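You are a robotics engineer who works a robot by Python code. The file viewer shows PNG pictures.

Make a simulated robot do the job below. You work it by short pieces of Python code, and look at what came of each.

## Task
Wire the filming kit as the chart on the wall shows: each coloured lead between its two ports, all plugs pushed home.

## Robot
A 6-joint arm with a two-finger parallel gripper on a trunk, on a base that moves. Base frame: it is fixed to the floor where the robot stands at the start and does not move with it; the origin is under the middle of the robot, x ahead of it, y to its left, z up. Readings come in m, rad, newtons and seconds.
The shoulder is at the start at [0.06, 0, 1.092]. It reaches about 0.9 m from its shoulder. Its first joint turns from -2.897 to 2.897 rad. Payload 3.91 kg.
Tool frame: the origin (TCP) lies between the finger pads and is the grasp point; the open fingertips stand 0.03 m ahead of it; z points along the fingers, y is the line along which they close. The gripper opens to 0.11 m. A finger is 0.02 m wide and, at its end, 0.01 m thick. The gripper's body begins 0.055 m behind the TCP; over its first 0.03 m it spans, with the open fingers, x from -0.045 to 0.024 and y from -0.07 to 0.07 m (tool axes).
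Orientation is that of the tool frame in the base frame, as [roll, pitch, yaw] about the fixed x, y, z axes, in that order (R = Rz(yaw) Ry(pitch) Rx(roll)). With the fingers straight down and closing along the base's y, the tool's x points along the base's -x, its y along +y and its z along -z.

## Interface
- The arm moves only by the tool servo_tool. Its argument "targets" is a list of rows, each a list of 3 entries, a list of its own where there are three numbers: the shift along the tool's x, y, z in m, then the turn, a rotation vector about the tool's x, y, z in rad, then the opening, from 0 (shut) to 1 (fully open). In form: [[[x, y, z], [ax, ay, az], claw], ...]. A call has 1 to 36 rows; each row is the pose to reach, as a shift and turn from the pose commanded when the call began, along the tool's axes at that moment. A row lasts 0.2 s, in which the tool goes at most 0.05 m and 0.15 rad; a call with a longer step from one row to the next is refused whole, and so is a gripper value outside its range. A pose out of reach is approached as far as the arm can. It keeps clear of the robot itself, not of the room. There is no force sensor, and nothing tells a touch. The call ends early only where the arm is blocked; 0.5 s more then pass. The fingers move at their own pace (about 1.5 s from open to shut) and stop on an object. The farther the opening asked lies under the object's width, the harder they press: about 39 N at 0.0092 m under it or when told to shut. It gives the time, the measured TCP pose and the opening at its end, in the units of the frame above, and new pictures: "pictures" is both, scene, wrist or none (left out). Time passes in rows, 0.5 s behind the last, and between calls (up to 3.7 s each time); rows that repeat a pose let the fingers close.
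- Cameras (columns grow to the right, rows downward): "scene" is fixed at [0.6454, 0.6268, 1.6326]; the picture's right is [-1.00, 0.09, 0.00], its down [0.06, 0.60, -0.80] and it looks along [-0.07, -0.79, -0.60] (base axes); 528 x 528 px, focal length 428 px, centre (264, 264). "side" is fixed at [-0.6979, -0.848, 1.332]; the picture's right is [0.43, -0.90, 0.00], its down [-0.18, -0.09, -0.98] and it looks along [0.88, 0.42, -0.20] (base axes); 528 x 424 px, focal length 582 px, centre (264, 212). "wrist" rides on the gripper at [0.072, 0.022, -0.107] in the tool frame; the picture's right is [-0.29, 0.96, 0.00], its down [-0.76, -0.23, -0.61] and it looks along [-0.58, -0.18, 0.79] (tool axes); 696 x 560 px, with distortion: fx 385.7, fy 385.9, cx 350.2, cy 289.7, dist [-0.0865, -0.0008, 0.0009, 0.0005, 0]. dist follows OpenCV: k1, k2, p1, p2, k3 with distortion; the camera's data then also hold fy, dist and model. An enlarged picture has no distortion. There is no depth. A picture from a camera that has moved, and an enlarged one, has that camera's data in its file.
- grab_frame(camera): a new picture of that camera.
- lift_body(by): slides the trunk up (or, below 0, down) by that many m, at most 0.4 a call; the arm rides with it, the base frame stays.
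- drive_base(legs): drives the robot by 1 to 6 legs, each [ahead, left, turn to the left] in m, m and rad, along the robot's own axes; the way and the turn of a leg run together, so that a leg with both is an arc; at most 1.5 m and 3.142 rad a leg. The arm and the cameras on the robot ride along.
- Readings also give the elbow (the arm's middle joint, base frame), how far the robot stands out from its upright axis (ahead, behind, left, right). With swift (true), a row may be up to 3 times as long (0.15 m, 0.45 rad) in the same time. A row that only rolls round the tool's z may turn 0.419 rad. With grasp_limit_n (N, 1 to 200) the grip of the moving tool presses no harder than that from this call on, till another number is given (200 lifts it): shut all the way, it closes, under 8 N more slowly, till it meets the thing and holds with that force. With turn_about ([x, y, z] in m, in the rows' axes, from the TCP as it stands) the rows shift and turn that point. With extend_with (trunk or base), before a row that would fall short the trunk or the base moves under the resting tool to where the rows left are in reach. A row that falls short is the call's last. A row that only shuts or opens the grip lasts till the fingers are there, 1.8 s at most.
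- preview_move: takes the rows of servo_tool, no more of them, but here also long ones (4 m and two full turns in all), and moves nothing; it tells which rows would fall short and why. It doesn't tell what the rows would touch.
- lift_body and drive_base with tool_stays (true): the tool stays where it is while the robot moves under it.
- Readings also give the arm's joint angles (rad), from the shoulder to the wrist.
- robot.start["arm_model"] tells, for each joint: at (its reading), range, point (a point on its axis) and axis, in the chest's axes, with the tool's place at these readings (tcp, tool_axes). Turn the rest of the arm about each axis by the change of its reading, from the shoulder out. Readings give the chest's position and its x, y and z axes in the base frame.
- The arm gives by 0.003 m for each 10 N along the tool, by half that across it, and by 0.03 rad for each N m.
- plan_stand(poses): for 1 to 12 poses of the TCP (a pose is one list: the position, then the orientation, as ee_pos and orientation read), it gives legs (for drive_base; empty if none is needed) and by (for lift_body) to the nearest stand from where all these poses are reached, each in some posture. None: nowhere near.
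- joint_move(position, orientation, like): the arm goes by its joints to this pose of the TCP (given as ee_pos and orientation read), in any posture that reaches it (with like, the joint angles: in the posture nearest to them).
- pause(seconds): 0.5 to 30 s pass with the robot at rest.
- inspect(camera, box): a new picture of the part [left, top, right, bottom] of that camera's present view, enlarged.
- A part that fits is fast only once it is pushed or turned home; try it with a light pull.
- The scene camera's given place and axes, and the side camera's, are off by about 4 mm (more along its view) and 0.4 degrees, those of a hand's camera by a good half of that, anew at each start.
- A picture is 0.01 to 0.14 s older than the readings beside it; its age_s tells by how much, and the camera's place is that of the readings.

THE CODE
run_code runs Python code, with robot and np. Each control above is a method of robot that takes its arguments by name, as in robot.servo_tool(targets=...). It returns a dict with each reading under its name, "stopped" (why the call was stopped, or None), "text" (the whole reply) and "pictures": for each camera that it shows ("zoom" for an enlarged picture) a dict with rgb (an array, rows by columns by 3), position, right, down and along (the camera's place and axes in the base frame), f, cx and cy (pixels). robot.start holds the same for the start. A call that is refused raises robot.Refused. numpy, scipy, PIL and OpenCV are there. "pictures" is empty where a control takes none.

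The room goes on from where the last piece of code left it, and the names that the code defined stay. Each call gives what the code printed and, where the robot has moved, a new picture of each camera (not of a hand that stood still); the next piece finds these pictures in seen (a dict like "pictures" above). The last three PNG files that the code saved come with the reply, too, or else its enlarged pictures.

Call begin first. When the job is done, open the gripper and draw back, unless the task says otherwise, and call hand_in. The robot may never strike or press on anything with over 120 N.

Request:
begin()

```text
The code runs in /workdir/runs/start0.
time_s: 0.0
ee_pos: [0.0599, -0.4072, 1.1703]
orientation: [3.141, 0.003, 3.14]
opening: 0.1099
joint angles: [1.569, 0.297, 0.0, 1.408, 0.0, 1.438, -1.569]
elbow: [0.0596, -0.0791, 1.4501]
trunk travel left (down, up): [-0.532, 0.058]
robot x, y, heading: [-0.0021, 0.0024, 0.001]
stands out: [0.296, 0.296, 0.296, 0.477]
chest position: [0.0004, 0.0005, 1.0912]
chest axes: [[1.0, 0.0, 0.0003], [0.0, 1.0, 0.0004], [-0.0003, -0.0004, 1.0]]
at 0 s; pictures: scene, wrist, side
```

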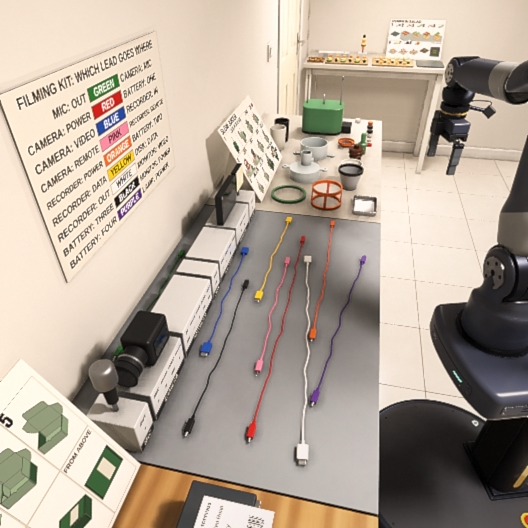

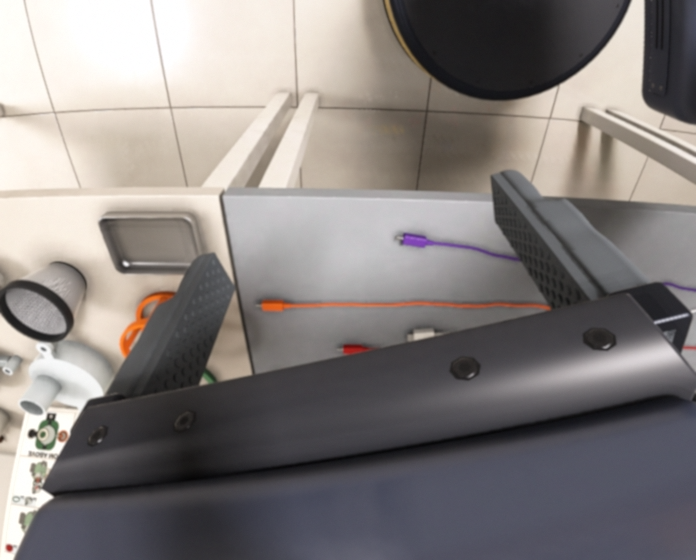

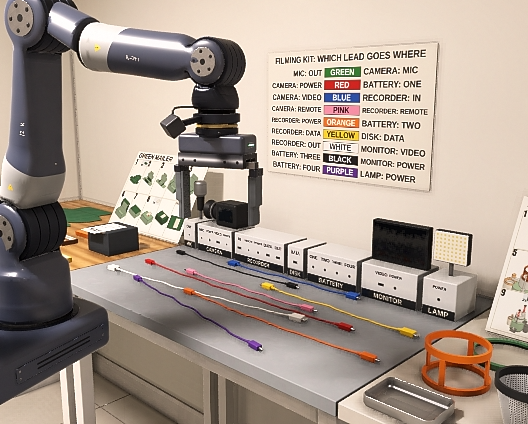

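```python
import numpy as np
from PIL import Image
print(robot.start.keys())
print(robot.start['text'])
print(robot.start['arm_model'])
r=robot.inspect(camera='side',box=[260,35,450,200])
Image.fromarray(r['pictures']['zoom']['rgb']).save('a.png')
print({k:v for k,v in r['pictures']['zoom'].items() if k!='rgb'}, r['pictures']['zoom']['rgb'].shape)
r=robot.inspect(camera='side',box=[175,190,325,310])
Image.fromarray(r['pictures']['zoom']['rgb']).save('b.png')
r=robot.inspect(camera='side',box=[300,200,480,340])
Image.fromarray(r['pictures']['zoom']['rgb']).save('c.png')
```

```text
dict_keys(['stopped', 'text', 'time_s', 'ee_pos', 'orientation', 'opening', 'joint angles', 'elbow', 'trunk travel left (down, up)', 'robot x, y, heading', 'stands out', 'chest position', 'chest axes', 'pictures', 'arm_model'])
time_s: 0.0
ee_pos: [0.0599, -0.4072, 1.1703]
orientation: [3.141, 0.003, 3.14]
opening: 0.1099
joint angles: [1.569, 0.297, 0.0, 1.408, 0.0, 1.438, -1.569]
elbow: [0.0596, -0.0791, 1.4501]
trunk travel left (down, up): [-0.532, 0.058]
robot x, y, heading: [-0.0021, 0.0024, 0.001]
stands out: [0.296, 0.296, 0.296, 0.477]
chest position: [0.0004, 0.0005, 1.0912]
chest axes: [[1.0, 0.0, 0.0003], [0.0, 1.0, 0.0004], [-0.0003, -0.0004, 1.0]]
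{'at': [1.56835, 0.29583, 0.0, 1.40796, 0.0, 1.4378, -1.56835], 'range': [[-2.86234, 2.86234], [-1.46608, 2.05949], [0.0, 0.0], [0.03491, 2.6529], [-2.86234, 2.86234], [-2.00713, 2.00713], [-3.00197, 3.00197]], 'point': [[0.0603, 0.0003, -0.1655], [0.0603, 0.0004, 0.0001], [0.0604, -0.0314, 0.1046], [0.0606, -0.0769, 0.3571], [0.0608, -0.1795, 0.3132], [0.0614, -0.406, 0.283], [0.0614, -0.406, 0.213]], 'axis': [[-0.0003, -0.0004, -1.0], [1.0, 0.0024, -0.0003], [0.0, 0.0, 0.0], [1.0, 0.0024, -0.0003], [0.0024, -0.9912, -0.1322], [1.0, 0.0024, -0.0003], [-0.0003, -0.0004, -1.0]], 'slides': [False, False, False, False, False, False, False], 'tcp': [0.0613, -0.4061, 0.078], 'tool_axes': [[-1.0, 0.0001, 0.0003], [0.0001, 1.0, -0.0004], [-0.0003, -0.0004, -1.0]]}
{'position': array([-0.6979, -0.848 ,  1.332 ]), 'right': array([ 0.4335, -0.9012,  0.    ]), 'down': array([-0.1812, -0.0872, -0.9796]), 'along': array([ 0.8828,  0.4246, -0.201 ]), 'f': 1496.8, 'cx': 30.2, 'cy': 454.8, 'age_s': 0.054} (424, 528, 3)
at 0 s; pictures: a.png, b.png, c.png
```

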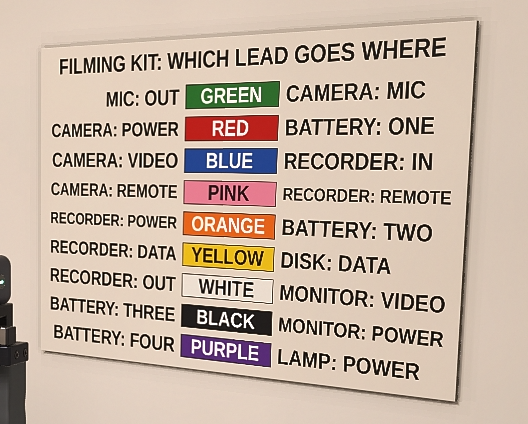

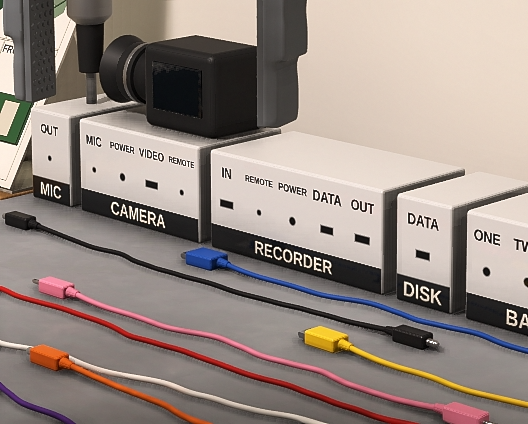

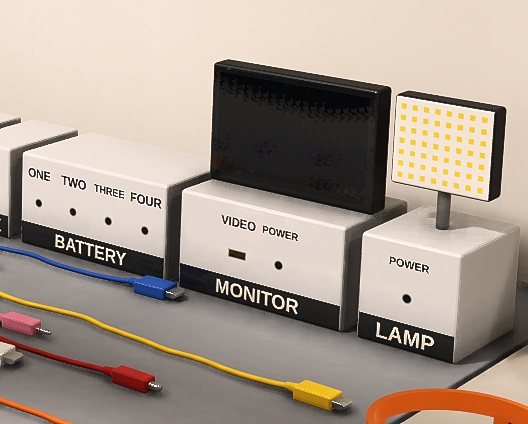

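```python
def zoom(cam,box,name):
    r=robot.inspect(camera=cam,box=box)
    p=r['pictures']['zoom']
    Image.fromarray(p['rgb']).save(name)
    return p
za=zoom('scene',[70,290,230,470],'a.png')
zb=zoom('scene',[130,160,290,330],'b.png')
zc=zoom('scene',[170,200,390,480],'c.png')
```

```text
at 0 s; pictures: a.png, b.png, c.png
```

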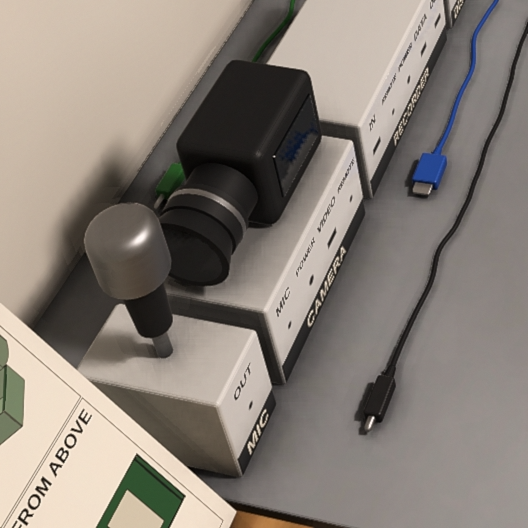

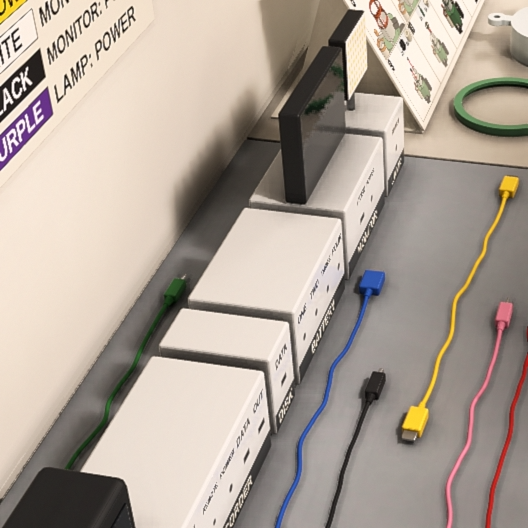

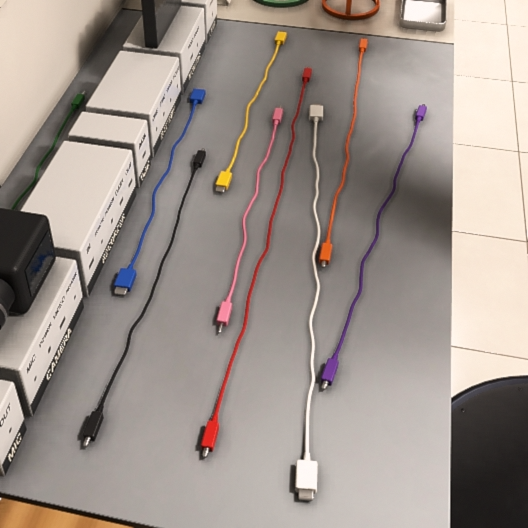

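```python
import cv2
from scipy.spatial.transform import Rotation as Rot
np.set_printoptions(precision=4,suppress=True,linewidth=150)
def ray(p,u,v):
    if 'dist' in p and p.get('dist') is not None and np.any(p['dist']):
        K=np.array([[p['f'],0,p['cx']],[0,p.get('fy',p['f']),p['cy']],[0,0,1.]])
        x,y=cv2.undistortPoints(np.array([[[u,v]]],float),K,np.array(p['dist'],float))[0,0]
    else:
        x=(u-p['cx'])/p['f']; y=(v-p['cy'])/p['f']
    d=np.array(p['along'])+x*np.array(p['right'])+y*np.array(p['down'])
    return np.array(p['position'],float),d/np.linalg.norm(d)
def proj(p,X):
    X=np.atleast_2d(X)-np.array(p['position'])
    c=np.stack([X@np.array(p['right']),X@np.array(p['down']),X@np.array(p['along'])],1)
    if 'dist' in p and p.get('dist') is not None and np.any(p['dist']):
        K=np.array([[p['f'],0,p['cx']],[0,p.get('fy',p['f']),p['cy']],[0,0,1.]])
        uv,_=cv2.projectPoints(c.reshape(-1,1,3),np.zeros(3),np.zeros(3),K,np.array(p['dist'],float))
        return uv.reshape(-1,2).squeeze()
    return np.stack([p['cx']+p['f']*c[:,0]/c[:,2],p['cy']+p['f']*c[:,1]/c[:,2]],1).squeeze()
def tri(obs):
    A=np.zeros((3,3));b=np.zeros(3);rs=[]
    for p,u,v in obs:
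        o,d=ray(p,u,v);M=np.eye(3)-np.outer(d,d);A+=M;b+=M@o;rs.append((o,M))
    X=np.linalg.solve(A,b)
    return X,[round(float(np.linalg.norm(M@(X-o))),4) for o,M in rs]
def onplane(p,u,v,ax,val):
    o,d=ray(p,u,v);return o+d*(val-o[ax])/d[ax]
sb=zoom('side',[175,190,325,310],'a.png')
sc=zoom('side',[300,200,480,340],'b.png')
print({k:v for k,v in robot.start['pictures']['wrist'].items() if k!='rgb'})
print('mic out',tri([(sb,50,158),(za,251,405)]))
print('cam mic',tri([(sb,94,169),(za,290,325)]))
print('cam pow',tri([(sb,122,177),(za,311,279)]))
print('cam vid',tri([(sb,151,184),(za,332,236)]))
print('cam rem',tri([(sb,181,193),(za,351,198)]))
print('rec in',tri([(sb,226,204),(za,377,145)]))
print('disk',tri([(sb,422,255),(zb,283,388)]))
print('lamp',tri([(sc,407,298),(zb,396,157)]))
print('blue1',tri([(sb,206,259),(za,429,169)]))
print('black1',tri([(sb,20,220),(za,379,396)]))
print('yellow2',tri([(sc,318,394),(zb,509,187)]))
print('cam box corner',tri([(sb,82,113),(za,266,313)]))
print('cam box corner bot',tri([(sb,82,210),(za,284,380)]))
```

```text
{'position': array([-0.0099, -0.3851,  1.2766]), 'right': array([0.2911, 0.9568, 0.0006]), 'down': array([ 0.7601, -0.2316,  0.6072]), 'along': array([ 0.581 , -0.1762, -0.7945]), 'f': 385.7, 'cx': 350.2, 'cy': 289.7, 'fy': 385.9, 'dist': array([-0.0865, -0.0008,  0.0009,  0.0005,  0.    ]), 'model': 'radial', 'age_s': 0.022}
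mic out (array([0.8266, 0.1484, 0.8887]), [0.0018, 0.0018])
cam mic (array([0.8073, 0.0898, 0.8893]), [0.0019, 0.0019])
cam pow (array([0.7958, 0.0534, 0.8893]), [0.0027, 0.0027])
cam vid (array([0.7835, 0.017 , 0.89  ]), [0.0028, 0.0028])
cam rem (array([ 0.7721, -0.0189,  0.8889]), [0.0028, 0.0028])
rec in (array([ 0.755 , -0.0711,  0.8895]), [0.0027, 0.0027])
disk (array([ 0.6921, -0.2711,  0.886 ]), [0.0003, 0.0003])
lamp (array([ 0.5654, -0.666 ,  0.8844]), [0.0019, 0.0019])
blue1 (array([ 0.7164, -0.0737,  0.8533]), [0.0036, 0.0036])
black1 (array([0.7478, 0.1281, 0.8534]), [0.0031, 0.0031])
yellow2 (array([ 0.4396, -0.6312,  0.854 ]), [0.0032, 0.0032])
cam box corner (array([0.8158, 0.1091, 0.9348]), [0.001, 0.001])
cam box corner bot (array([0.8148, 0.1067, 0.8487]), [0.0033, 0.0033])
at 0 s; pictures: a.png, b.png
```

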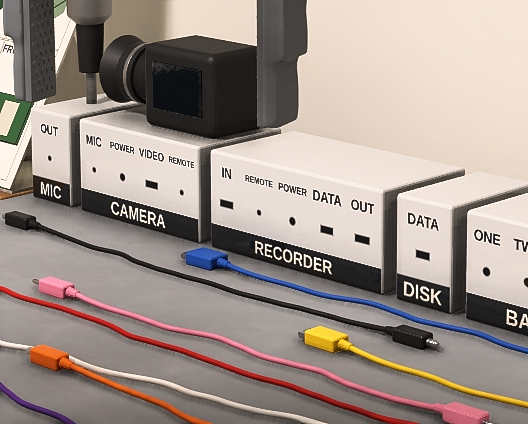

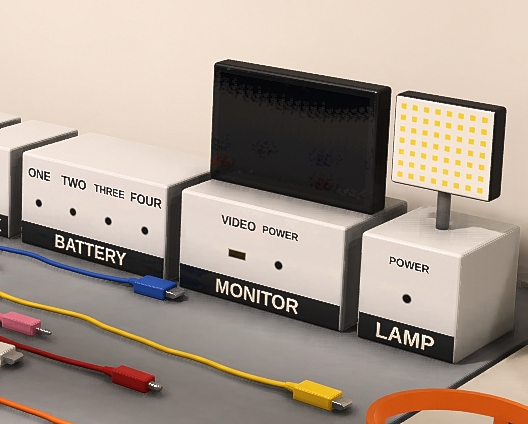

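```python
S=robot.start['pictures']['scene']
ang=np.arctan2(-0.2612,0.8144)
def setframe(a):
    global N,T,ZZ,RT
    N=np.array([np.cos(a),np.sin(a),0]);T=np.array([-np.sin(a),np.cos(a),0]);ZZ=np.array([0,0,1.]);RT=np.stack([N,T,ZZ],1)
setframe(ang);print(np.degrees(ang))
def toT(X): return np.asarray(X)@RT
def toB(X): return RT@np.asarray(X,float)
for nm,(u,v) in dict(edge1=(379,225),edge2=(379,500),far=(256,211),near=(140,463)).items():
    print(nm,toT(onplane(S,u,v,2,0.846)))
print('wall',toT(onplane(zb,250,138,2,0.846)),toT(onplane(zb,10,460,2,0.846)),toT(onplane(za,40,320,2,0.846)))
print('green',toT(onplane(zb,176,291,2,0.852)),toT(onplane(za,170,180,2,0.852)))
print('batt top',[toT(onplane(zb,u,v,2,0.934)) for u,v in [(189,299),(247,208),(341,218),(292,311)]])
print('rec top',[toT(onplane(zb,u,v,2,0.934)) for u,v in [(152,356),(264,373)]])
pl=dict(blue=[(125,279),(198,97)],black=[(93,424),(199,158)],yellow=[(224,180),(281,38)],pink=[(223,312),(278,115)],red=[(209,435),(306,75)],white=[(306,475),(317,112)],orange=[(326,251),(363,45)],purple=[(329,371),(421,113)])
for k,v in pl.items():
    a,b=[toT(onplane(zc,u,w,2,0.853)) for u,w in v];print(k,a,b,np.linalg.norm(a-b))
print(toT([0.8266,0.1484,0.8887]),toT([0.5654,-0.666,0.8844]))
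```

```text
-17.782444120510984
edge1 [ 0.3062 -0.5207  0.846 ]
edge2 [0.3004 0.41   0.846 ]
far [ 0.7433 -0.5222  0.846 ]
near [0.741  0.4388 0.846 ]
wall [ 0.9381 -0.5287  0.846 ] [0.9592 0.0516 0.846 ] [0.9422 0.3391 0.846 ]
green [ 0.9066 -0.2063  0.852 ] [0.9098 0.2006 0.852 ]
batt top [array([ 0.8401, -0.0922,  0.934 ]), array([ 0.8386, -0.2475,  0.934 ]), array([ 0.7436, -0.2499,  0.934 ]), array([ 0.7452, -0.0949,  0.934 ])]
rec top [array([ 0.8414, -0.0087,  0.934 ]), array([ 0.7423, -0.0075,  0.934 ])]
blue [0.7076 0.1459 0.853 ] [ 0.7165 -0.2592  0.853 ] 0.4052813689093131
black [0.6758 0.3475 0.853 ] [ 0.6755 -0.1064  0.853 ] 0.45387677310137603
yellow [ 0.6275 -0.0658  0.853 ] [ 0.6136 -0.474   0.853 ] 0.4083614077873554
pink [0.5742 0.1706 0.853 ] [ 0.578  -0.2387  0.853 ] 0.409242328438759
red [0.5516 0.3332 0.853 ] [ 0.5507 -0.3628  0.853 ] 0.6959802776430196
white [0.4451 0.355  0.853 ] [ 0.5176 -0.2603  0.853 ] 0.6195857298573825
orange [0.4645 0.0426 0.853 ] [ 0.4634 -0.4821  0.853 ] 0.5247606066811973
purple [0.4377 0.2268 0.853 ] [ 0.3529 -0.2938  0.853 ] 0.5275370839821766
[0.7418 0.3938 0.8887] [ 0.7418 -0.4615  0.8844]
at 0 s; pictures: none, as the robot has not moved
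```

```python
state={}
def upd(r):
    state['r']=r
    state['p']=np.array(r['ee_pos'],float);state['R']=Rot.from_euler('xyz',r['orientation']).as_matrix();state['open']=r['opening']
    if r.get('stopped'): print('STOPPED:',r['stopped'])
    return r
upd(robot.start); state['g']=1.0
def Rtool(tilt=0,yaw=0,roll=0):
    # yaw: heading of the tool's -x from N (deg, to the left); tilt: fingers lean toward the heading; roll: about heading
    R0=np.stack([-N,T,-ZZ],1)
    return Rot.from_rotvec(ZZ*np.radians(yaw)).as_matrix()@Rot.from_rotvec(N*np.radians(roll)).as_matrix()@Rot.from_rotvec(-T*np.radians(tilt)).as_matrix()@R0
def mkrows(wps,step=0.035,astep=0.12,g=None,hold=0,p0=None,R0=None):
    p0=state['p'] if p0 is None else p0;R0=state['R'] if R0 is None else R0
    g=state['g'] if g is None else g
    rows=[];pa,Ra=p0,R0
    for pb,Rb in wps:
        Rb=Ra if Rb is None else Rb
        rv=Rot.from_matrix(Ra.T@Rb).as_rotvec()
        n=max(1,int(np.ceil(max(np.linalg.norm(pb-pa)/step,np.linalg.norm(rv)/astep))))
        for i in range(1,n+1):
            s=i/n;p=pa+(pb-pa)*s;R=Ra@Rot.from_rotvec(rv*s).as_matrix()
            rows.append((p,R))
        pa,Ra=pb,Rb
    rows+= [rows[-1]]*hold
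    return rows
def enc(rows,p0,R0,g):
    return [[(R0.T@(p-p0)).tolist(),Rot.from_matrix(R0.T@R).as_rotvec().tolist(),float(g)] for p,R in rows]
def show():
    r=state['r'];print('t=%.1f'%r['time_s'],'T',toT(state['p']),'zax',toT(state['R'][:,2]),'xax',toT(state['R'][:,0]),'open',r['opening'],'q',r['joint angles'])
def path(wps,step=0.035,astep=0.12,g=None,hold=1,**kw):
    if g is not None: state['g']=g
    rows=mkrows(wps,step,astep,hold=hold)
    p0,R0=state['p'],state['R']
    while rows:
        ch,rows=rows[:36],rows[36:]
        r=upd(robot.servo_tool(targets=enc(ch,p0,R0,state['g']),**kw))
        if r.get('stopped'): print(r['text']);return r
        p0,R0=ch[-1]
    return r
def go(pT,R=None,**kw):
    return path([(toB(pT),R)],**kw)
def prev(wps):
    rows=mkrows(wps,0.2,0.5)
    r=robot.preview_move(targets=enc(rows,state['p'],state['R'],state['g']));return r['text']
print(toT(Rtool(20)[:,2]))
print(prev([(toB([0.45,-0.3,1.17]),Rtool(0))]))
print(prev([(toB([0.45,-0.3,1.17]),Rtool(0)),(toB([0.72,-0.46,0.92]),Rtool(20))]))
print(prev([(toB([0.45,-0.3,1.17]),Rtool(0)),(toB([0.72,0.39,0.92]),Rtool(20))]))
print(prev([(toB([0.45,-0.3,1.17]),Rtool(0)),(toB([0.9,-0.2,0.9]),Rtool(0,90,25))]))
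r=go([0.5,-0.3,1.17],Rtool(0));show();print(r['text'])
```

```text
[ 0.342   0.     -0.9397]
every row is in reach
would fall short: row 5 (row 5: joint 3 at its end (1 is at the shoulder); short by 0.105 m and 0.087 rad; no clear posture reaches the last pose from here; it does with the base 0.0 m ahead and -0.2 to the left; with extend_with the robot looks for a place from which the rows are in reach)
every row is in reach
would fall short: row 4, 5, 6 (row 4: joint 3, 5 at its end (1 is at the shoulder); short by 0.05 m and 0.157 rad; no clear posture reaches the last pose from here; it does with the base 0.45 m ahead and 0.0 to the left; with extend_with the robot looks for a place from which the rows are in reach)
t=3.4 T [ 0.499  -0.2982  1.1693] zax [-0.004  -0.0016 -1.    ] xax [-1.      0.0002  0.004 ] open 0.1099 q [0.932, 0.684, 0.0, 0.852, -0.005, 1.609, -0.621]
time_s: 3.4
ee_pos: [0.3841, -0.4364, 1.1693]
orientation: [-3.14, -0.004, 2.831]
opening: 0.1099
joint angles: [0.932, 0.684, 0.0, 0.852, -0.005, 1.609, -0.621]
elbow: [0.1818, -0.1679, 1.393]
joints allow a turn about the tool's z of: [3.491, -2.269]
trunk travel left (down, up): [-0.532, 0.058]
robot x, y, heading: [-0.0021, 0.0024, 0.001]
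stands out: [0.439, 0.296, 0.296, 0.507]
chest position: [0.0007, -0.0003, 1.0918]
chest axes: [[1.0, 0.0, -0.0004], [0.0, 1.0, 0.0005], [0.0004, -0.0005, 1.0]]
at 3 s; pictures: scene, wrist, side
```

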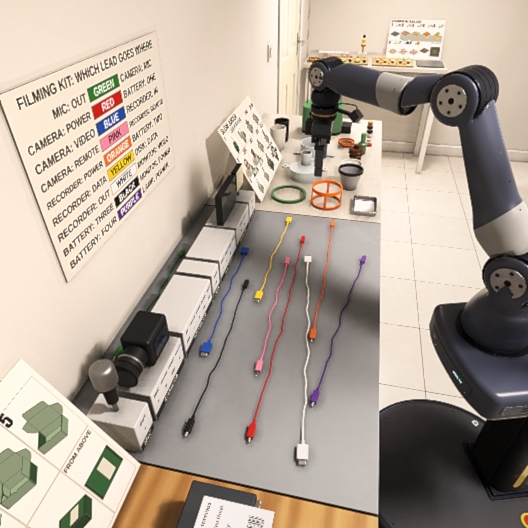

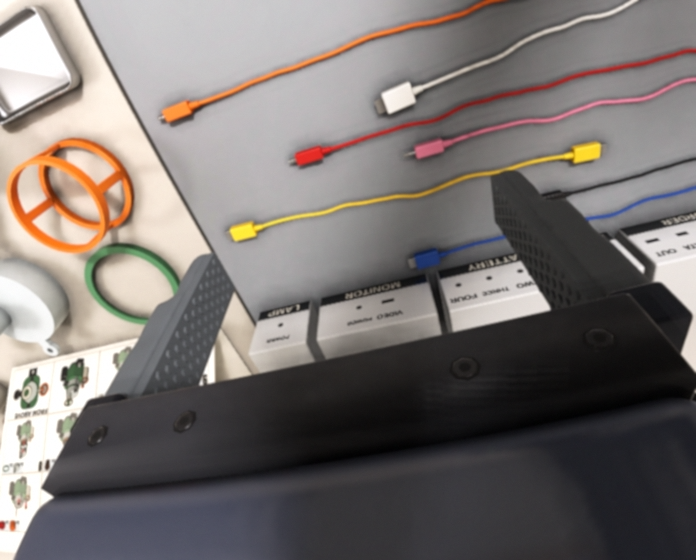

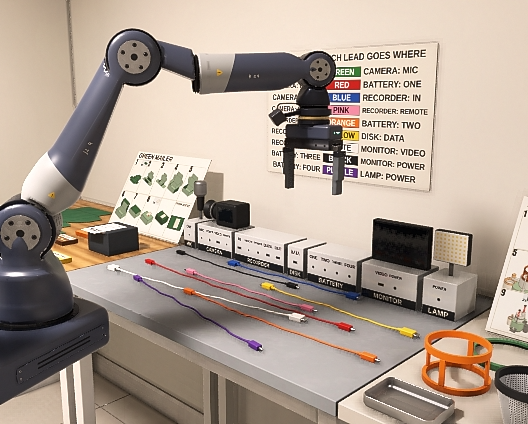

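```python
SD=robot.start['pictures']['side']
print('chart TL',toT(tri([(S,0,93),(SD,268,53)])[0]))
X,e=tri([(S,155,31),(SD,438,42)]);print('chart TR',toT(X),e)
X,e=tri([(S,172,172),(SD,431,190)]);print('chart BR',toT(X),e)
X,e=tri([(S,68,282),(SD,268,171)]);print('chart BL',toT(X),e)
z1=zoom('scene',[340,240,528,528],'a.png')
z2=zoom('side',[0,180,300,424],'b.png')
z3=zoom('scene',[150,215,238,303],'c.png')
```

```text
chart TL [0.9427 0.2403 1.4515]
chart TR [ 0.9468 -0.319   1.4511] [0.0006, 0.0006]
chart BR [ 0.9542 -0.3159  1.0804] [0.0079, 0.0079]
chart BL [0.9435 0.239  1.0885] [0.0021, 0.0021]
at 3 s; pictures: a.png, b.png, c.png
```

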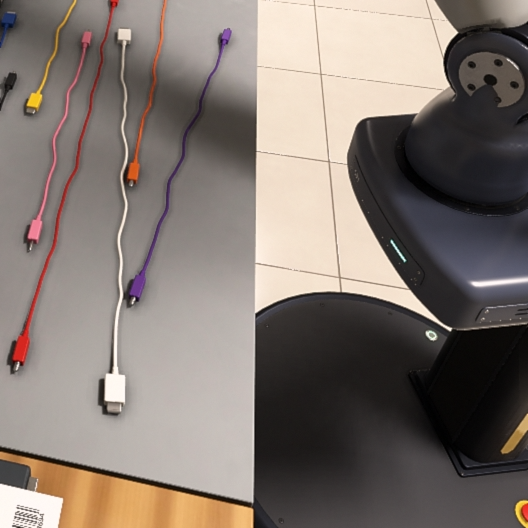

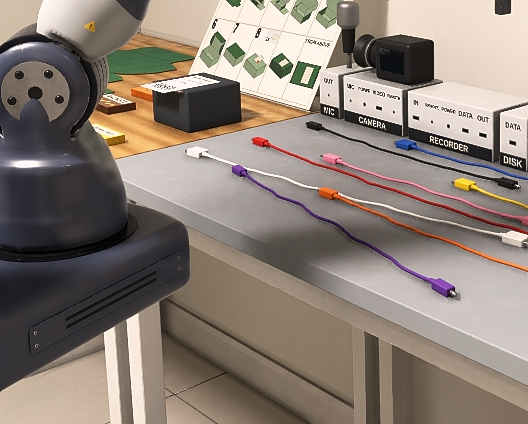

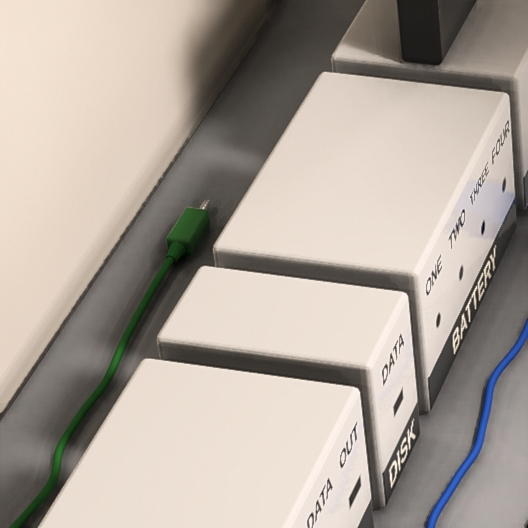

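```python
am=robot.start['arm_model']
from scipy.optimize import least_squares
q_at=np.array(am['at']);PT=np.array(am['point']);AX=np.array(am['axis']);RNG=np.array(am['range'])
TA=np.array(am['tool_axes']).T
def fk(q,pts=False):
    R=np.eye(3);t=np.zeros(3);P=[]
    for i in range(7):
        P.append(R@PT[i]+t)
        if i==2: continue
        Ri=Rot.from_rotvec(AX[i]/np.linalg.norm(AX[i])*(q[i]-q_at[i])).as_matrix()
        t=R@(PT[i]-Ri@PT[i])+t;R=R@Ri
    p=R@np.array(am['tcp'])+t
    return (p,R@TA,P) if pts else (p,R@TA)
p,R=fk(state['r']['joint angles']);print(p+state['r']['chest position'],state['p'],Rot.from_matrix(R.T@state['R']).as_rotvec())
IDX=[0,1,3,4,5,6]
def ik(pB,R,chest=None,head=None,q0=None):
    r=state['r']
    c=np.array(r['chest position']) if chest is None else np.array(chest)
    C=np.array(r['chest axes']).T if head is None else Rot.from_rotvec([0,0,head]).as_matrix()
    pl=C.T@(pB-c);Rl=C.T@R
    if q0 is None:
        az=np.arctan2(pl[1],pl[0]-0.06); yaw=np.arctan2(-Rl[1,0],-Rl[0,0])
        q0=np.array([-az,0.8,0,1.0,0,1.3,0.]); q0[6]=np.clip((az-yaw+np.pi)%(2*np.pi)-np.pi,-2.9,2.9)
    def f(x):
        q=np.zeros(7);q[IDX]=x;p,Rr=fk(q)
        return np.r_[p-pl,0.3*Rot.from_matrix(Rl.T@Rr).as_rotvec()]
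    s=least_squares(f,np.array(q0)[IDX],bounds=(RNG[IDX,0],RNG[IDX,1]))
    q=np.zeros(7);q[IDX]=s.x
    return q,np.linalg.norm(s.fun)
print('chest corners',[onplane(z1,u,v,2,0.92) for u,v in [(358,122),(348,155),(440,305)]],onplane(z2,187,228,2,0.92))
for bn in [0,0.06,0.1]:
  c=toB([bn,-0.03,1.092])
  for pT,R in [([0.72,-0.46,0.915],Rtool(15)),([0.72,0.39,0.915],Rtool(15)),([0.72,0,0.915],Rtool(15)),([0.353,-0.29,0.878],Rtool(15,-90)),([0.676,0.35,0.878],Rtool(15,90)),([0.61,-0.474,0.878],Rtool(15,-90)),([0.46,0.04,0.878],Rtool(15,90)),([0.9,-0.1,0.878],Rtool(10,0))]:
    q,e=ik(toB(pT),R,c,ang);print(bn,pT,q.round(2),round(e,4))
```

```text
[ 0.3838 -0.4364  1.1698] [ 0.3841 -0.4364  1.1693] [-0.001  -0.0018 -0.0007]
chest corners [array([ 0.1586, -0.098 ,  0.92  ]), array([ 0.1963, -0.0401,  0.92  ]), array([0.1881, 0.18  , 0.92  ])] [ 0.1259 -0.118   0.92  ]
0 [0.72, -0.46, 0.915] [ 0.62  1.53  0.    0.03  0.15  1.29 -0.63] 0.0376
0 [0.72, 0.39, 0.915] [-0.6   1.53  0.    0.03 -0.15  1.3   0.62] 0.0326
0 [0.72, 0, 0.915] [-0.05  1.12  0.    0.88 -0.02  0.88  0.06] 0.0
0 [0.353, -0.29, 0.878] [ 0.62  0.73  0.    1.9  -0.55  0.41  1.45] 0.0
0 [0.676, 0.35, 0.878] [-0.49  1.56  0.    0.08  0.23  1.39 -1.11] 0.0
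0 [0.61, -0.474, 0.878] [ 0.62  1.41  0.    0.39 -0.23  1.2   1.02] 0.0
0 [0.46, 0.04, 0.878] [-0.04  0.78  0.    1.76  0.45  0.63 -1.9 ] 0.0
0 [0.9, -0.1, 0.878] [ 0.09  1.58  0.    0.03  0.02  1.19 -0.09] 0.0906
0.06 [0.72, -0.46, 0.915] [ 0.67  1.49  0.    0.1   0.17  1.34 -0.69] 0.0
0.06 [0.72, 0.39, 0.915] [-0.65  1.44  0.    0.22 -0.16  1.28  0.69] 0.0
0.06 [0.72, 0, 0.915] [-0.05  0.97  0.    1.18 -0.02  0.73  0.07] 0.0
0.06 [0.353, -0.29, 0.878] [ 0.73  0.67  0.    2.05 -0.69  0.31  1.49] 0.0
0.06 [0.676, 0.35, 0.878] [-0.53  1.29  0.    0.65  0.25  1.09 -1.14] 0.0
0.06 [0.61, -0.474, 0.878] [ 0.67  1.23  0.    0.77 -0.24  0.99  1.01] 0.0
0.06 [0.46, 0.04, 0.878] [-0.05  0.71  0.    1.96  0.54  0.53 -2.  ] 0.0
0.06 [0.9, -0.1, 0.878] [ 0.09  1.57  0.    0.03  0.02  1.28 -0.1 ] 0.0405
0.1 [0.72, -0.46, 0.915] [ 0.7   1.31  0.    0.49  0.18  1.15 -0.76] 0.0
0.1 [0.72, 0.39, 0.915] [-0.69  1.28  0.    0.54 -0.18  1.12  0.76] 0.0
0.1 [0.72, 0, 0.915] [-0.06  0.89  0.    1.36 -0.02  0.64  0.08] 0.0
0.1 [0.353, -0.29, 0.878] [ 0.82  0.64  0.    2.14 -0.84  0.24  1.55] 0.0
0.1 [0.676, 0.35, 0.878] [-0.56  1.18  0.    0.86  0.27  0.97 -1.15] 0.0
0.1 [0.61, -0.474, 0.878] [ 0.72  1.15  0.    0.94 -0.25  0.89  1.  ] 0.0
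0.1 [0.46, 0.04, 0.878] [-0.06  0.66  0.    2.09  0.63  0.45 -2.09] 0.0
0.1 [0.9, -0.1, 0.878] [ 0.1   1.57  0.    0.03  0.02  1.35 -0.1 ] 0.0074
at 3 s; pictures: none, as the robot has not moved
```

```python
r=upd(robot.drive_base(legs=[[0,0,float(ang)],[0.06,-0.03,0]]));print(r['text']);print(toT(r['chest position']))
r=go([0.42,-0.03,1.2],Rtool(-10));show()
```

```text
time_s: 5.7
ee_pos: [0.2778, -0.5818, 1.1692]
orientation: [-3.141, -0.007, 2.518]
opening: 0.1099
joint angles: [0.93, 0.684, 0.0, 0.852, -0.005, 1.609, -0.621]
elbow: [0.1729, -0.2624, 1.3953]
trunk travel left (down, up): [-0.532, 0.058]
robot x, y, heading: [0.0509, -0.0427, -0.314]
stands out: [0.44, 0.296, 0.296, 0.507]
chest position: [0.0485, -0.0493, 1.0921]
chest axes: [[0.9509, -0.3094, -0.0006], [0.3094, 0.9509, 0.0006], [0.0004, -0.0008, 1.0]]
[ 0.0612 -0.0321  1.0921]
t=9.4 T [ 0.4224 -0.0299  1.2014] zax [-0.1692 -0.0007 -0.9856] xax [-0.9856  0.0052  0.1692] open 0.1099 q [-0.005, 0.089, 0.0, 1.552, -0.002, 1.67, 0.003]
at 9 s; pictures: scene, wrist, side
```

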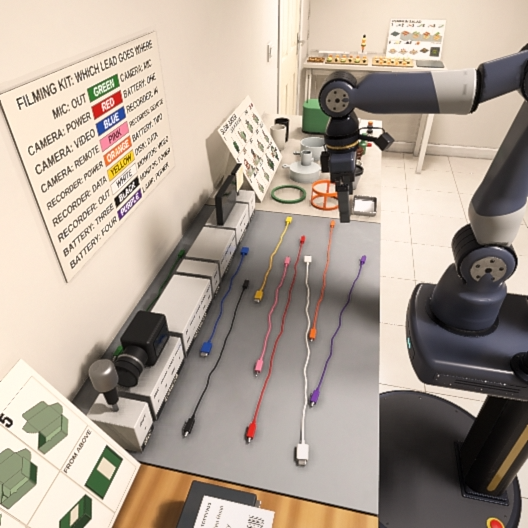

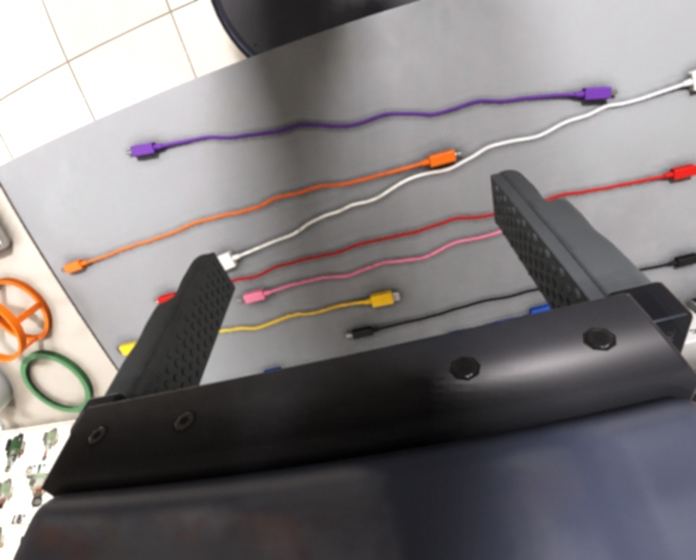

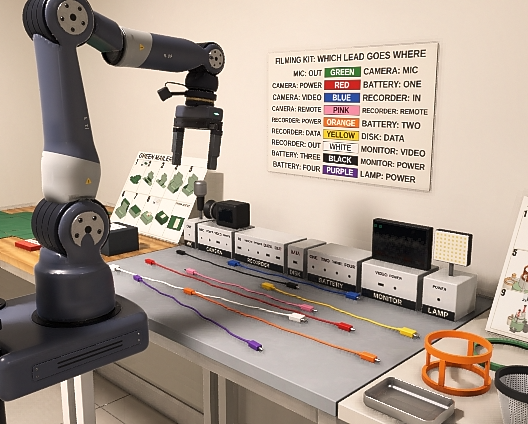

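```python
print([toT(onplane(seen['scene'],u,v,2,0.92)) for u,v in [(408,312),(409,376)]])
r=go([0.68,0.08,0.96],Rtool(25),hold=2);show()
w=zoom('wrist',[180,120,540,400],'a.png')
print({k:v for k,v in w.items() if k!='rgb'},w['rgb'].shape)
```

```text
[array([ 0.2468, -0.0107,  0.92  ]), array([0.2535, 0.1842, 0.92  ])]
t=12.8 T [0.6753 0.0804 0.9567] zax [ 0.4214 -0.0026 -0.9069] xax [-0.9069 -0.0043 -0.4214] open 0.1099 q [-0.234, 0.778, 0.0, 1.45, -0.204, 0.496, 0.382]
{'position': array([ 0.5706, -0.0764,  1.0239]), 'right': array([0.538 , 0.8346, 0.1183]), 'down': array([ 0.3447, -0.3458,  0.8727]), 'along': array([ 0.7694, -0.4286, -0.4737]), 'f': 716.0, 'cx': 328.4, 'cy': 340.1, 'age_s': 0.028} (562, 696, 3)
at 13 s; pictures: scene, wrist, side, a.png
```

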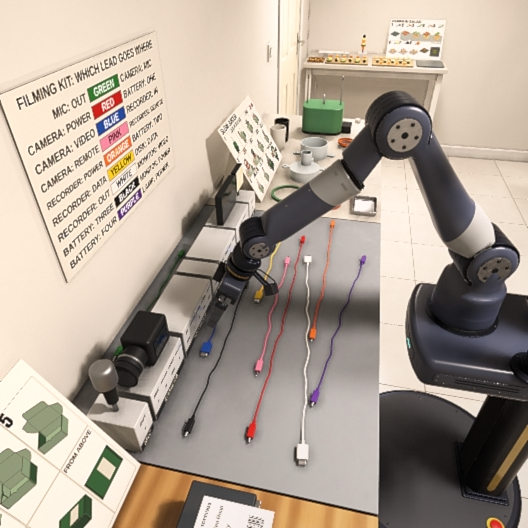

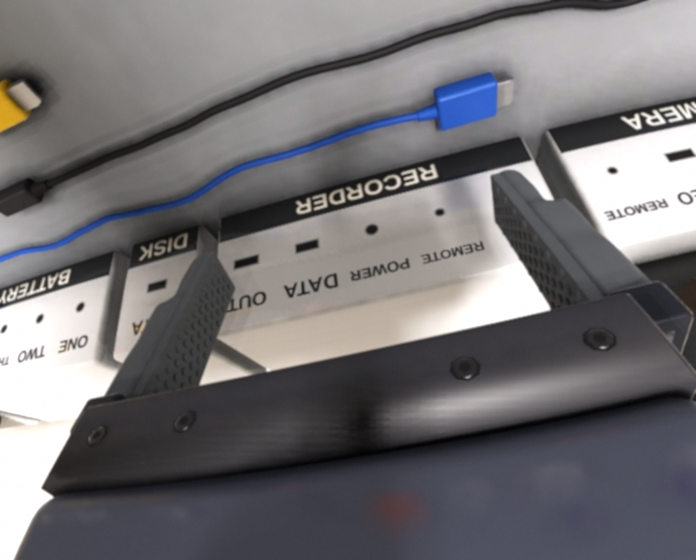

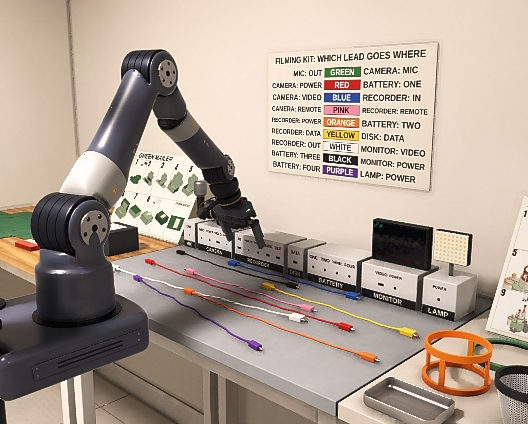

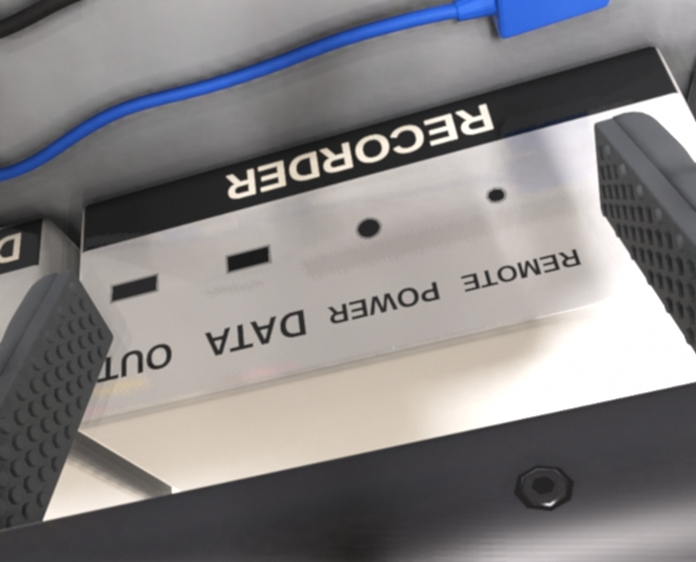

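```python
w1=zoom('wrist',[345,175,465,265],'a.png')
w2=zoom('wrist',[220,210,340,300],'b.png')
w3=zoom('wrist',[410,55,530,145],'c.png')
def rel(dT,n=1,hold=1,rv=(0,0,0),**kw):
    d=state['R'].T@toB(dT)
    rows=[[(d*(i+1)/n).tolist(),(np.array(rv,float)*(i+1)/n).tolist(),state['g']] for i in range(n)]
    rows+=[rows[-1]]*hold
    return upd(robot.servo_tool(targets=rows,**kw))
for d in [[0,0,0],[0,0,0],[0,0,.002],[0,0,-.002],[0,0,.002],[0,0,-.002],[0,.002,0],[0,-.002,0],[-.01,0,0],[.01,0,0],[0,0,0]]:
    r=rel(d);print(d,toT(state['p']),r['orientation'],r['joint angles'],r['chest position'])
```

```text
[0, 0, 0] [0.6753 0.0803 0.9567] [-3.137, 0.435, 2.836] [-0.234, 0.778, 0.0, 1.45, -0.204, 0.496, 0.382] [0.0491, -0.0458, 1.091]
[0, 0, 0] [0.6753 0.0803 0.9566] [-3.137, 0.435, 2.836] [-0.234, 0.778, 0.0, 1.45, -0.204, 0.496, 0.382] [0.0491, -0.0458, 1.091]
[0, 0, 0.002] [0.6771 0.0802 0.9593] [-3.137, 0.435, 2.836] [-0.236, 0.773, 0.0, 1.449, -0.202, 0.503, 0.384] [0.0491, -0.0457, 1.091]
[0, 0, -0.002] [0.6779 0.0804 0.9578] [-3.138, 0.433, 2.838] [-0.236, 0.778, 0.0, 1.447, -0.204, 0.501, 0.386] [0.0492, -0.0457, 1.091]
[0, 0, 0.002] [0.6768 0.0796 0.9573] [-3.139, 0.434, 2.837] [-0.236, 0.777, 0.0, 1.447, -0.202, 0.503, 0.384] [0.0491, -0.0458, 1.091]
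[0, 0, -0.002] [0.6769 0.0805 0.9559] [-3.138, 0.435, 2.837] [-0.236, 0.78, 0.0, 1.447, -0.206, 0.499, 0.387] [0.0491, -0.0457, 1.091]
[0, 0.002, 0] [0.6772 0.0833 0.9581] [-3.138, 0.435, 2.837] [-0.239, 0.782, 0.0, 1.443, -0.208, 0.501, 0.393] [0.0491, -0.0457, 1.091]
[0, -0.002, 0] [0.6751 0.0816 0.9562] [-3.136, 0.435, 2.834] [-0.237, 0.778, 0.0, 1.447, -0.206, 0.499, 0.387] [0.0491, -0.0458, 1.091]
[-0.01, 0, 0] [0.6663 0.0816 0.9552] [-3.14, 0.435, 2.839] [-0.241, 0.759, 0.0, 1.487, -0.218, 0.48, 0.403] [0.049, -0.0457, 1.091]
[0.01, 0, 0] [0.6769 0.0826 0.9562] [-3.137, 0.434, 2.837] [-0.237, 0.782, 0.0, 1.447, -0.206, 0.497, 0.389] [0.0493, -0.0458, 1.091]
[0, 0, 0] [0.6766 0.0824 0.9564] [-3.137, 0.436, 2.837] [-0.237, 0.782, 0.0, 1.447, -0.206, 0.496, 0.389] [0.0491, -0.0457, 1.091]
at 19 s; pictures: scene, wrist, side, a.png, b.png, c.png
```

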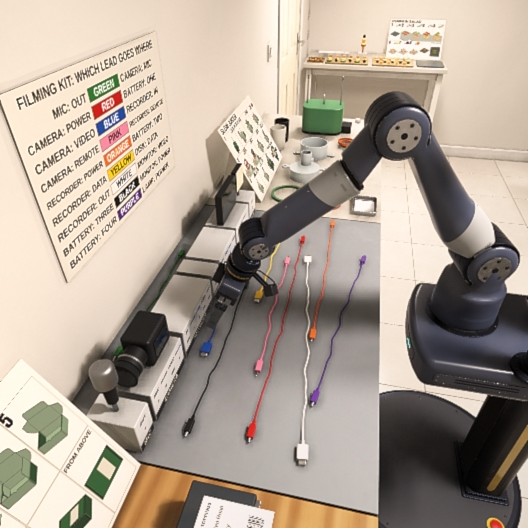

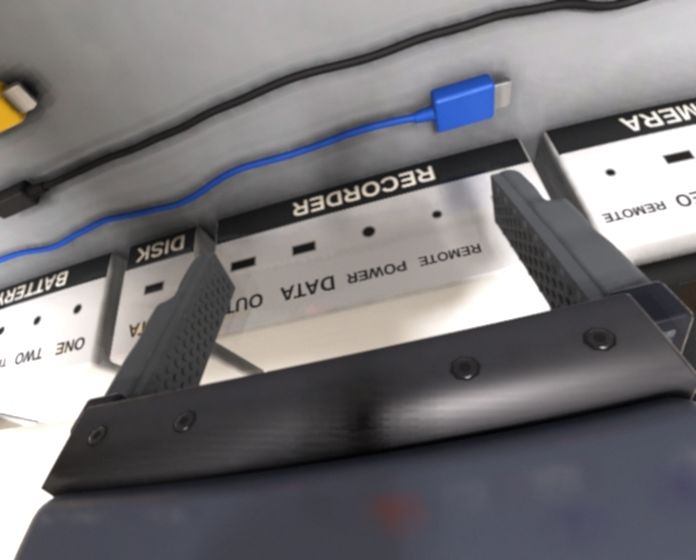

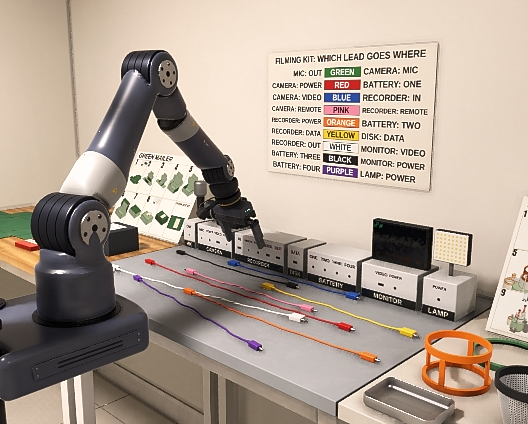

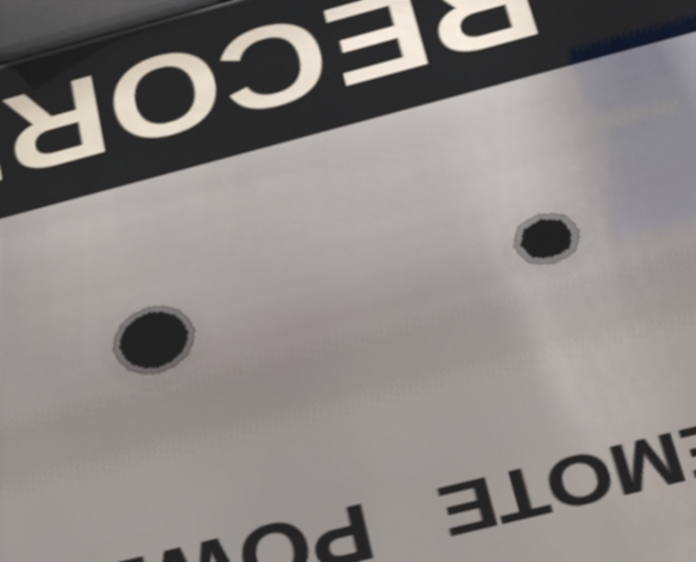

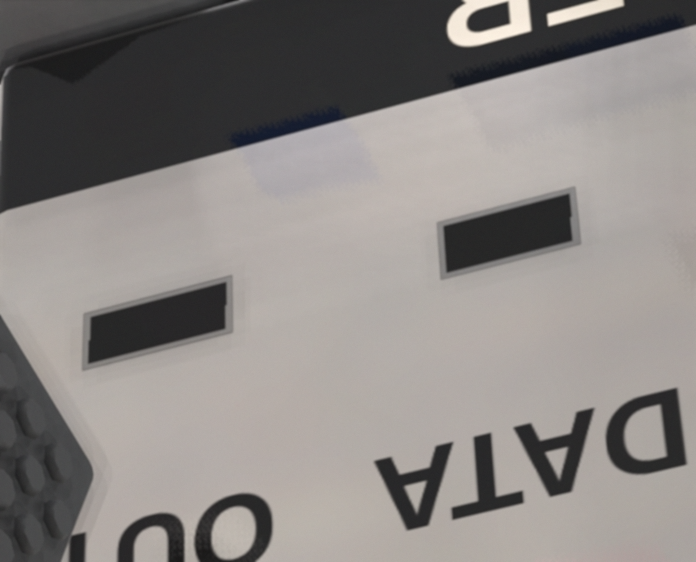

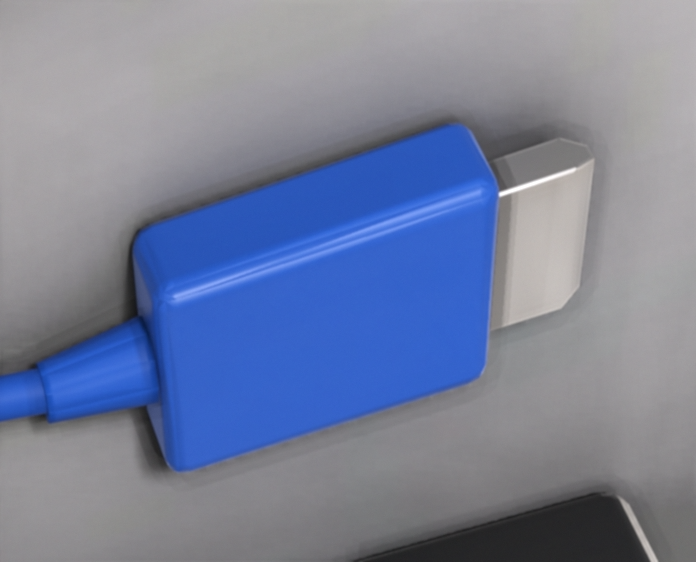

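```python
import time,pickle
PG={}
for nm,(u,v) in dict(mic_out=(50,158),cam_mic=(94,169),cam_pow=(122,177),cam_vid=(151,184),cam_rem=(181,193),rec_in=(226,204),rec_rem=(259,213),rec_pow=(292,221),rec_dat=(327,230),rec_out=(362,239),disk=(422,255),b1=(486,271)).items():
    PG[nm]=toT(onplane(sb,u,v,2,0.888)); o,d=ray(sb,u,v);PG[nm]=toT(o+d*(0.742-o@N)/(d@N))
for nm,(u,v) in dict(b2=(73,212),b3=(108,221),b4=(145,231),mon_vid=(237,254),mon_pow=(278,265),lamp=(407,298)).items():
    o,d=ray(sc,u,v);PG[nm]=toT(o+d*(0.742-o@N)/(d@N))
for k,v in PG.items():print(k,v)
def grabw(box):
    p=robot.inspect(camera='wrist',box=[int(b) for b in box])['pictures']['zoom'];return p
views=[]
def snap():
    p=grabw([110,40,610,420]);p['tp']=state['p'].copy();p['tR']=state['R'].copy();views.append(p);return p
t0=time.time()
for pT,R in [([0.66,0.08,0.95],Rtool(25)),([0.69,0.12,0.94],Rtool(15)),([0.66,0.17,0.95],Rtool(25,20)),([0.68,0.24,0.95],Rtool(20)),([0.66,0.30,0.96],Rtool(25,25)),([0.68,0.34,0.95],Rtool(20,5)),([0.62,0.25,0.98],Rtool(20,-15))]:
    go(pT,R,hold=2);show();snap()
print(time.time()-t0)
Image.fromarray(views[-2]['rgb']).save('a.png')
```

```text
mic_out [0.742  0.3964 0.8872]
cam_mic [0.742  0.3353 0.8875]
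cam_pow [0.742  0.2978 0.8868]
cam_vid [0.742  0.2601 0.8872]
cam_rem [0.742  0.2222 0.886 ]
rec_in [0.742  0.1673 0.8866]
rec_rem [0.742  0.1285 0.8862]
rec_pow [0.742  0.0909 0.8866]
rec_dat [0.742  0.0522 0.8866]
rec_out [0.742  0.0147 0.8866]
disk [ 0.742  -0.0469  0.8862]
b1 [ 0.742  -0.1092  0.8866]
b2 [ 0.742  -0.148   0.8861]
b3 [ 0.742  -0.1857  0.8862]
b4 [ 0.742  -0.2243  0.8858]
mon_vid [ 0.742  -0.3145  0.8864]
mon_pow [ 0.742  -0.3523  0.886 ]
lamp [ 0.742  -0.4626  0.8863]
t=19.7 T [0.6605 0.0782 0.9504] zax [ 0.4196  0.0059 -0.9077] xax [-0.9077 -0.0007 -0.4196] open 0.1099 q [-0.236, 0.761, 0.0, 1.515, -0.208, 0.45, 0.396]
t=20.7 T [0.6898 0.1219 0.9388] zax [ 0.2609 -0.0062 -0.9653] xax [-0.9654  0.0022 -0.2609] open 0.1099 q [-0.29, 0.902, 0.0, 1.225, -0.113, 0.764, 0.361]
t=22.0 T [0.6601 0.1692 0.9521] zax [ 0.3938  0.1475 -0.9073] xax [-0.8523 -0.3111 -0.4205] open 0.1099 q [-0.356, 0.801, 0.0, 1.428, 0.007, 0.476, -0.003]
t=23.3 T [0.6806 0.2379 0.9494] zax [ 0.3401 -0.0057 -0.9404] xax [-0.9404  0.003  -0.3401] open 0.1099 q [-0.506, 0.944, 0.0, 1.124, -0.239, 0.782, 0.651]
t=24.6 T [0.6599 0.303  0.9601] zax [ 0.3846  0.1809 -0.9052] xax [-0.8186 -0.3863 -0.425 ] open 0.1099 q [-0.572, 0.911, 0.0, 1.18, -0.094, 0.616, 0.195]
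t=25.9 T [0.6802 0.3378 0.9504] zax [ 0.3407  0.0288 -0.9397] xax [-0.9367 -0.0749 -0.342 ] open 0.1099 q [-0.641, 1.072, 0.0, 0.867, -0.229, 0.913, 0.67]
t=27.2 T [0.6189 0.2502 0.9784] zax [ 0.3302 -0.0814 -0.9404] xax [-0.9099  0.2374 -0.3401] open 0.1099 q [-0.606, 0.815, 0.0, 1.269, -0.344, 0.852, 1.058]
19.21576166152954
at 27 s; pictures: scene, wrist, side, a.png
```

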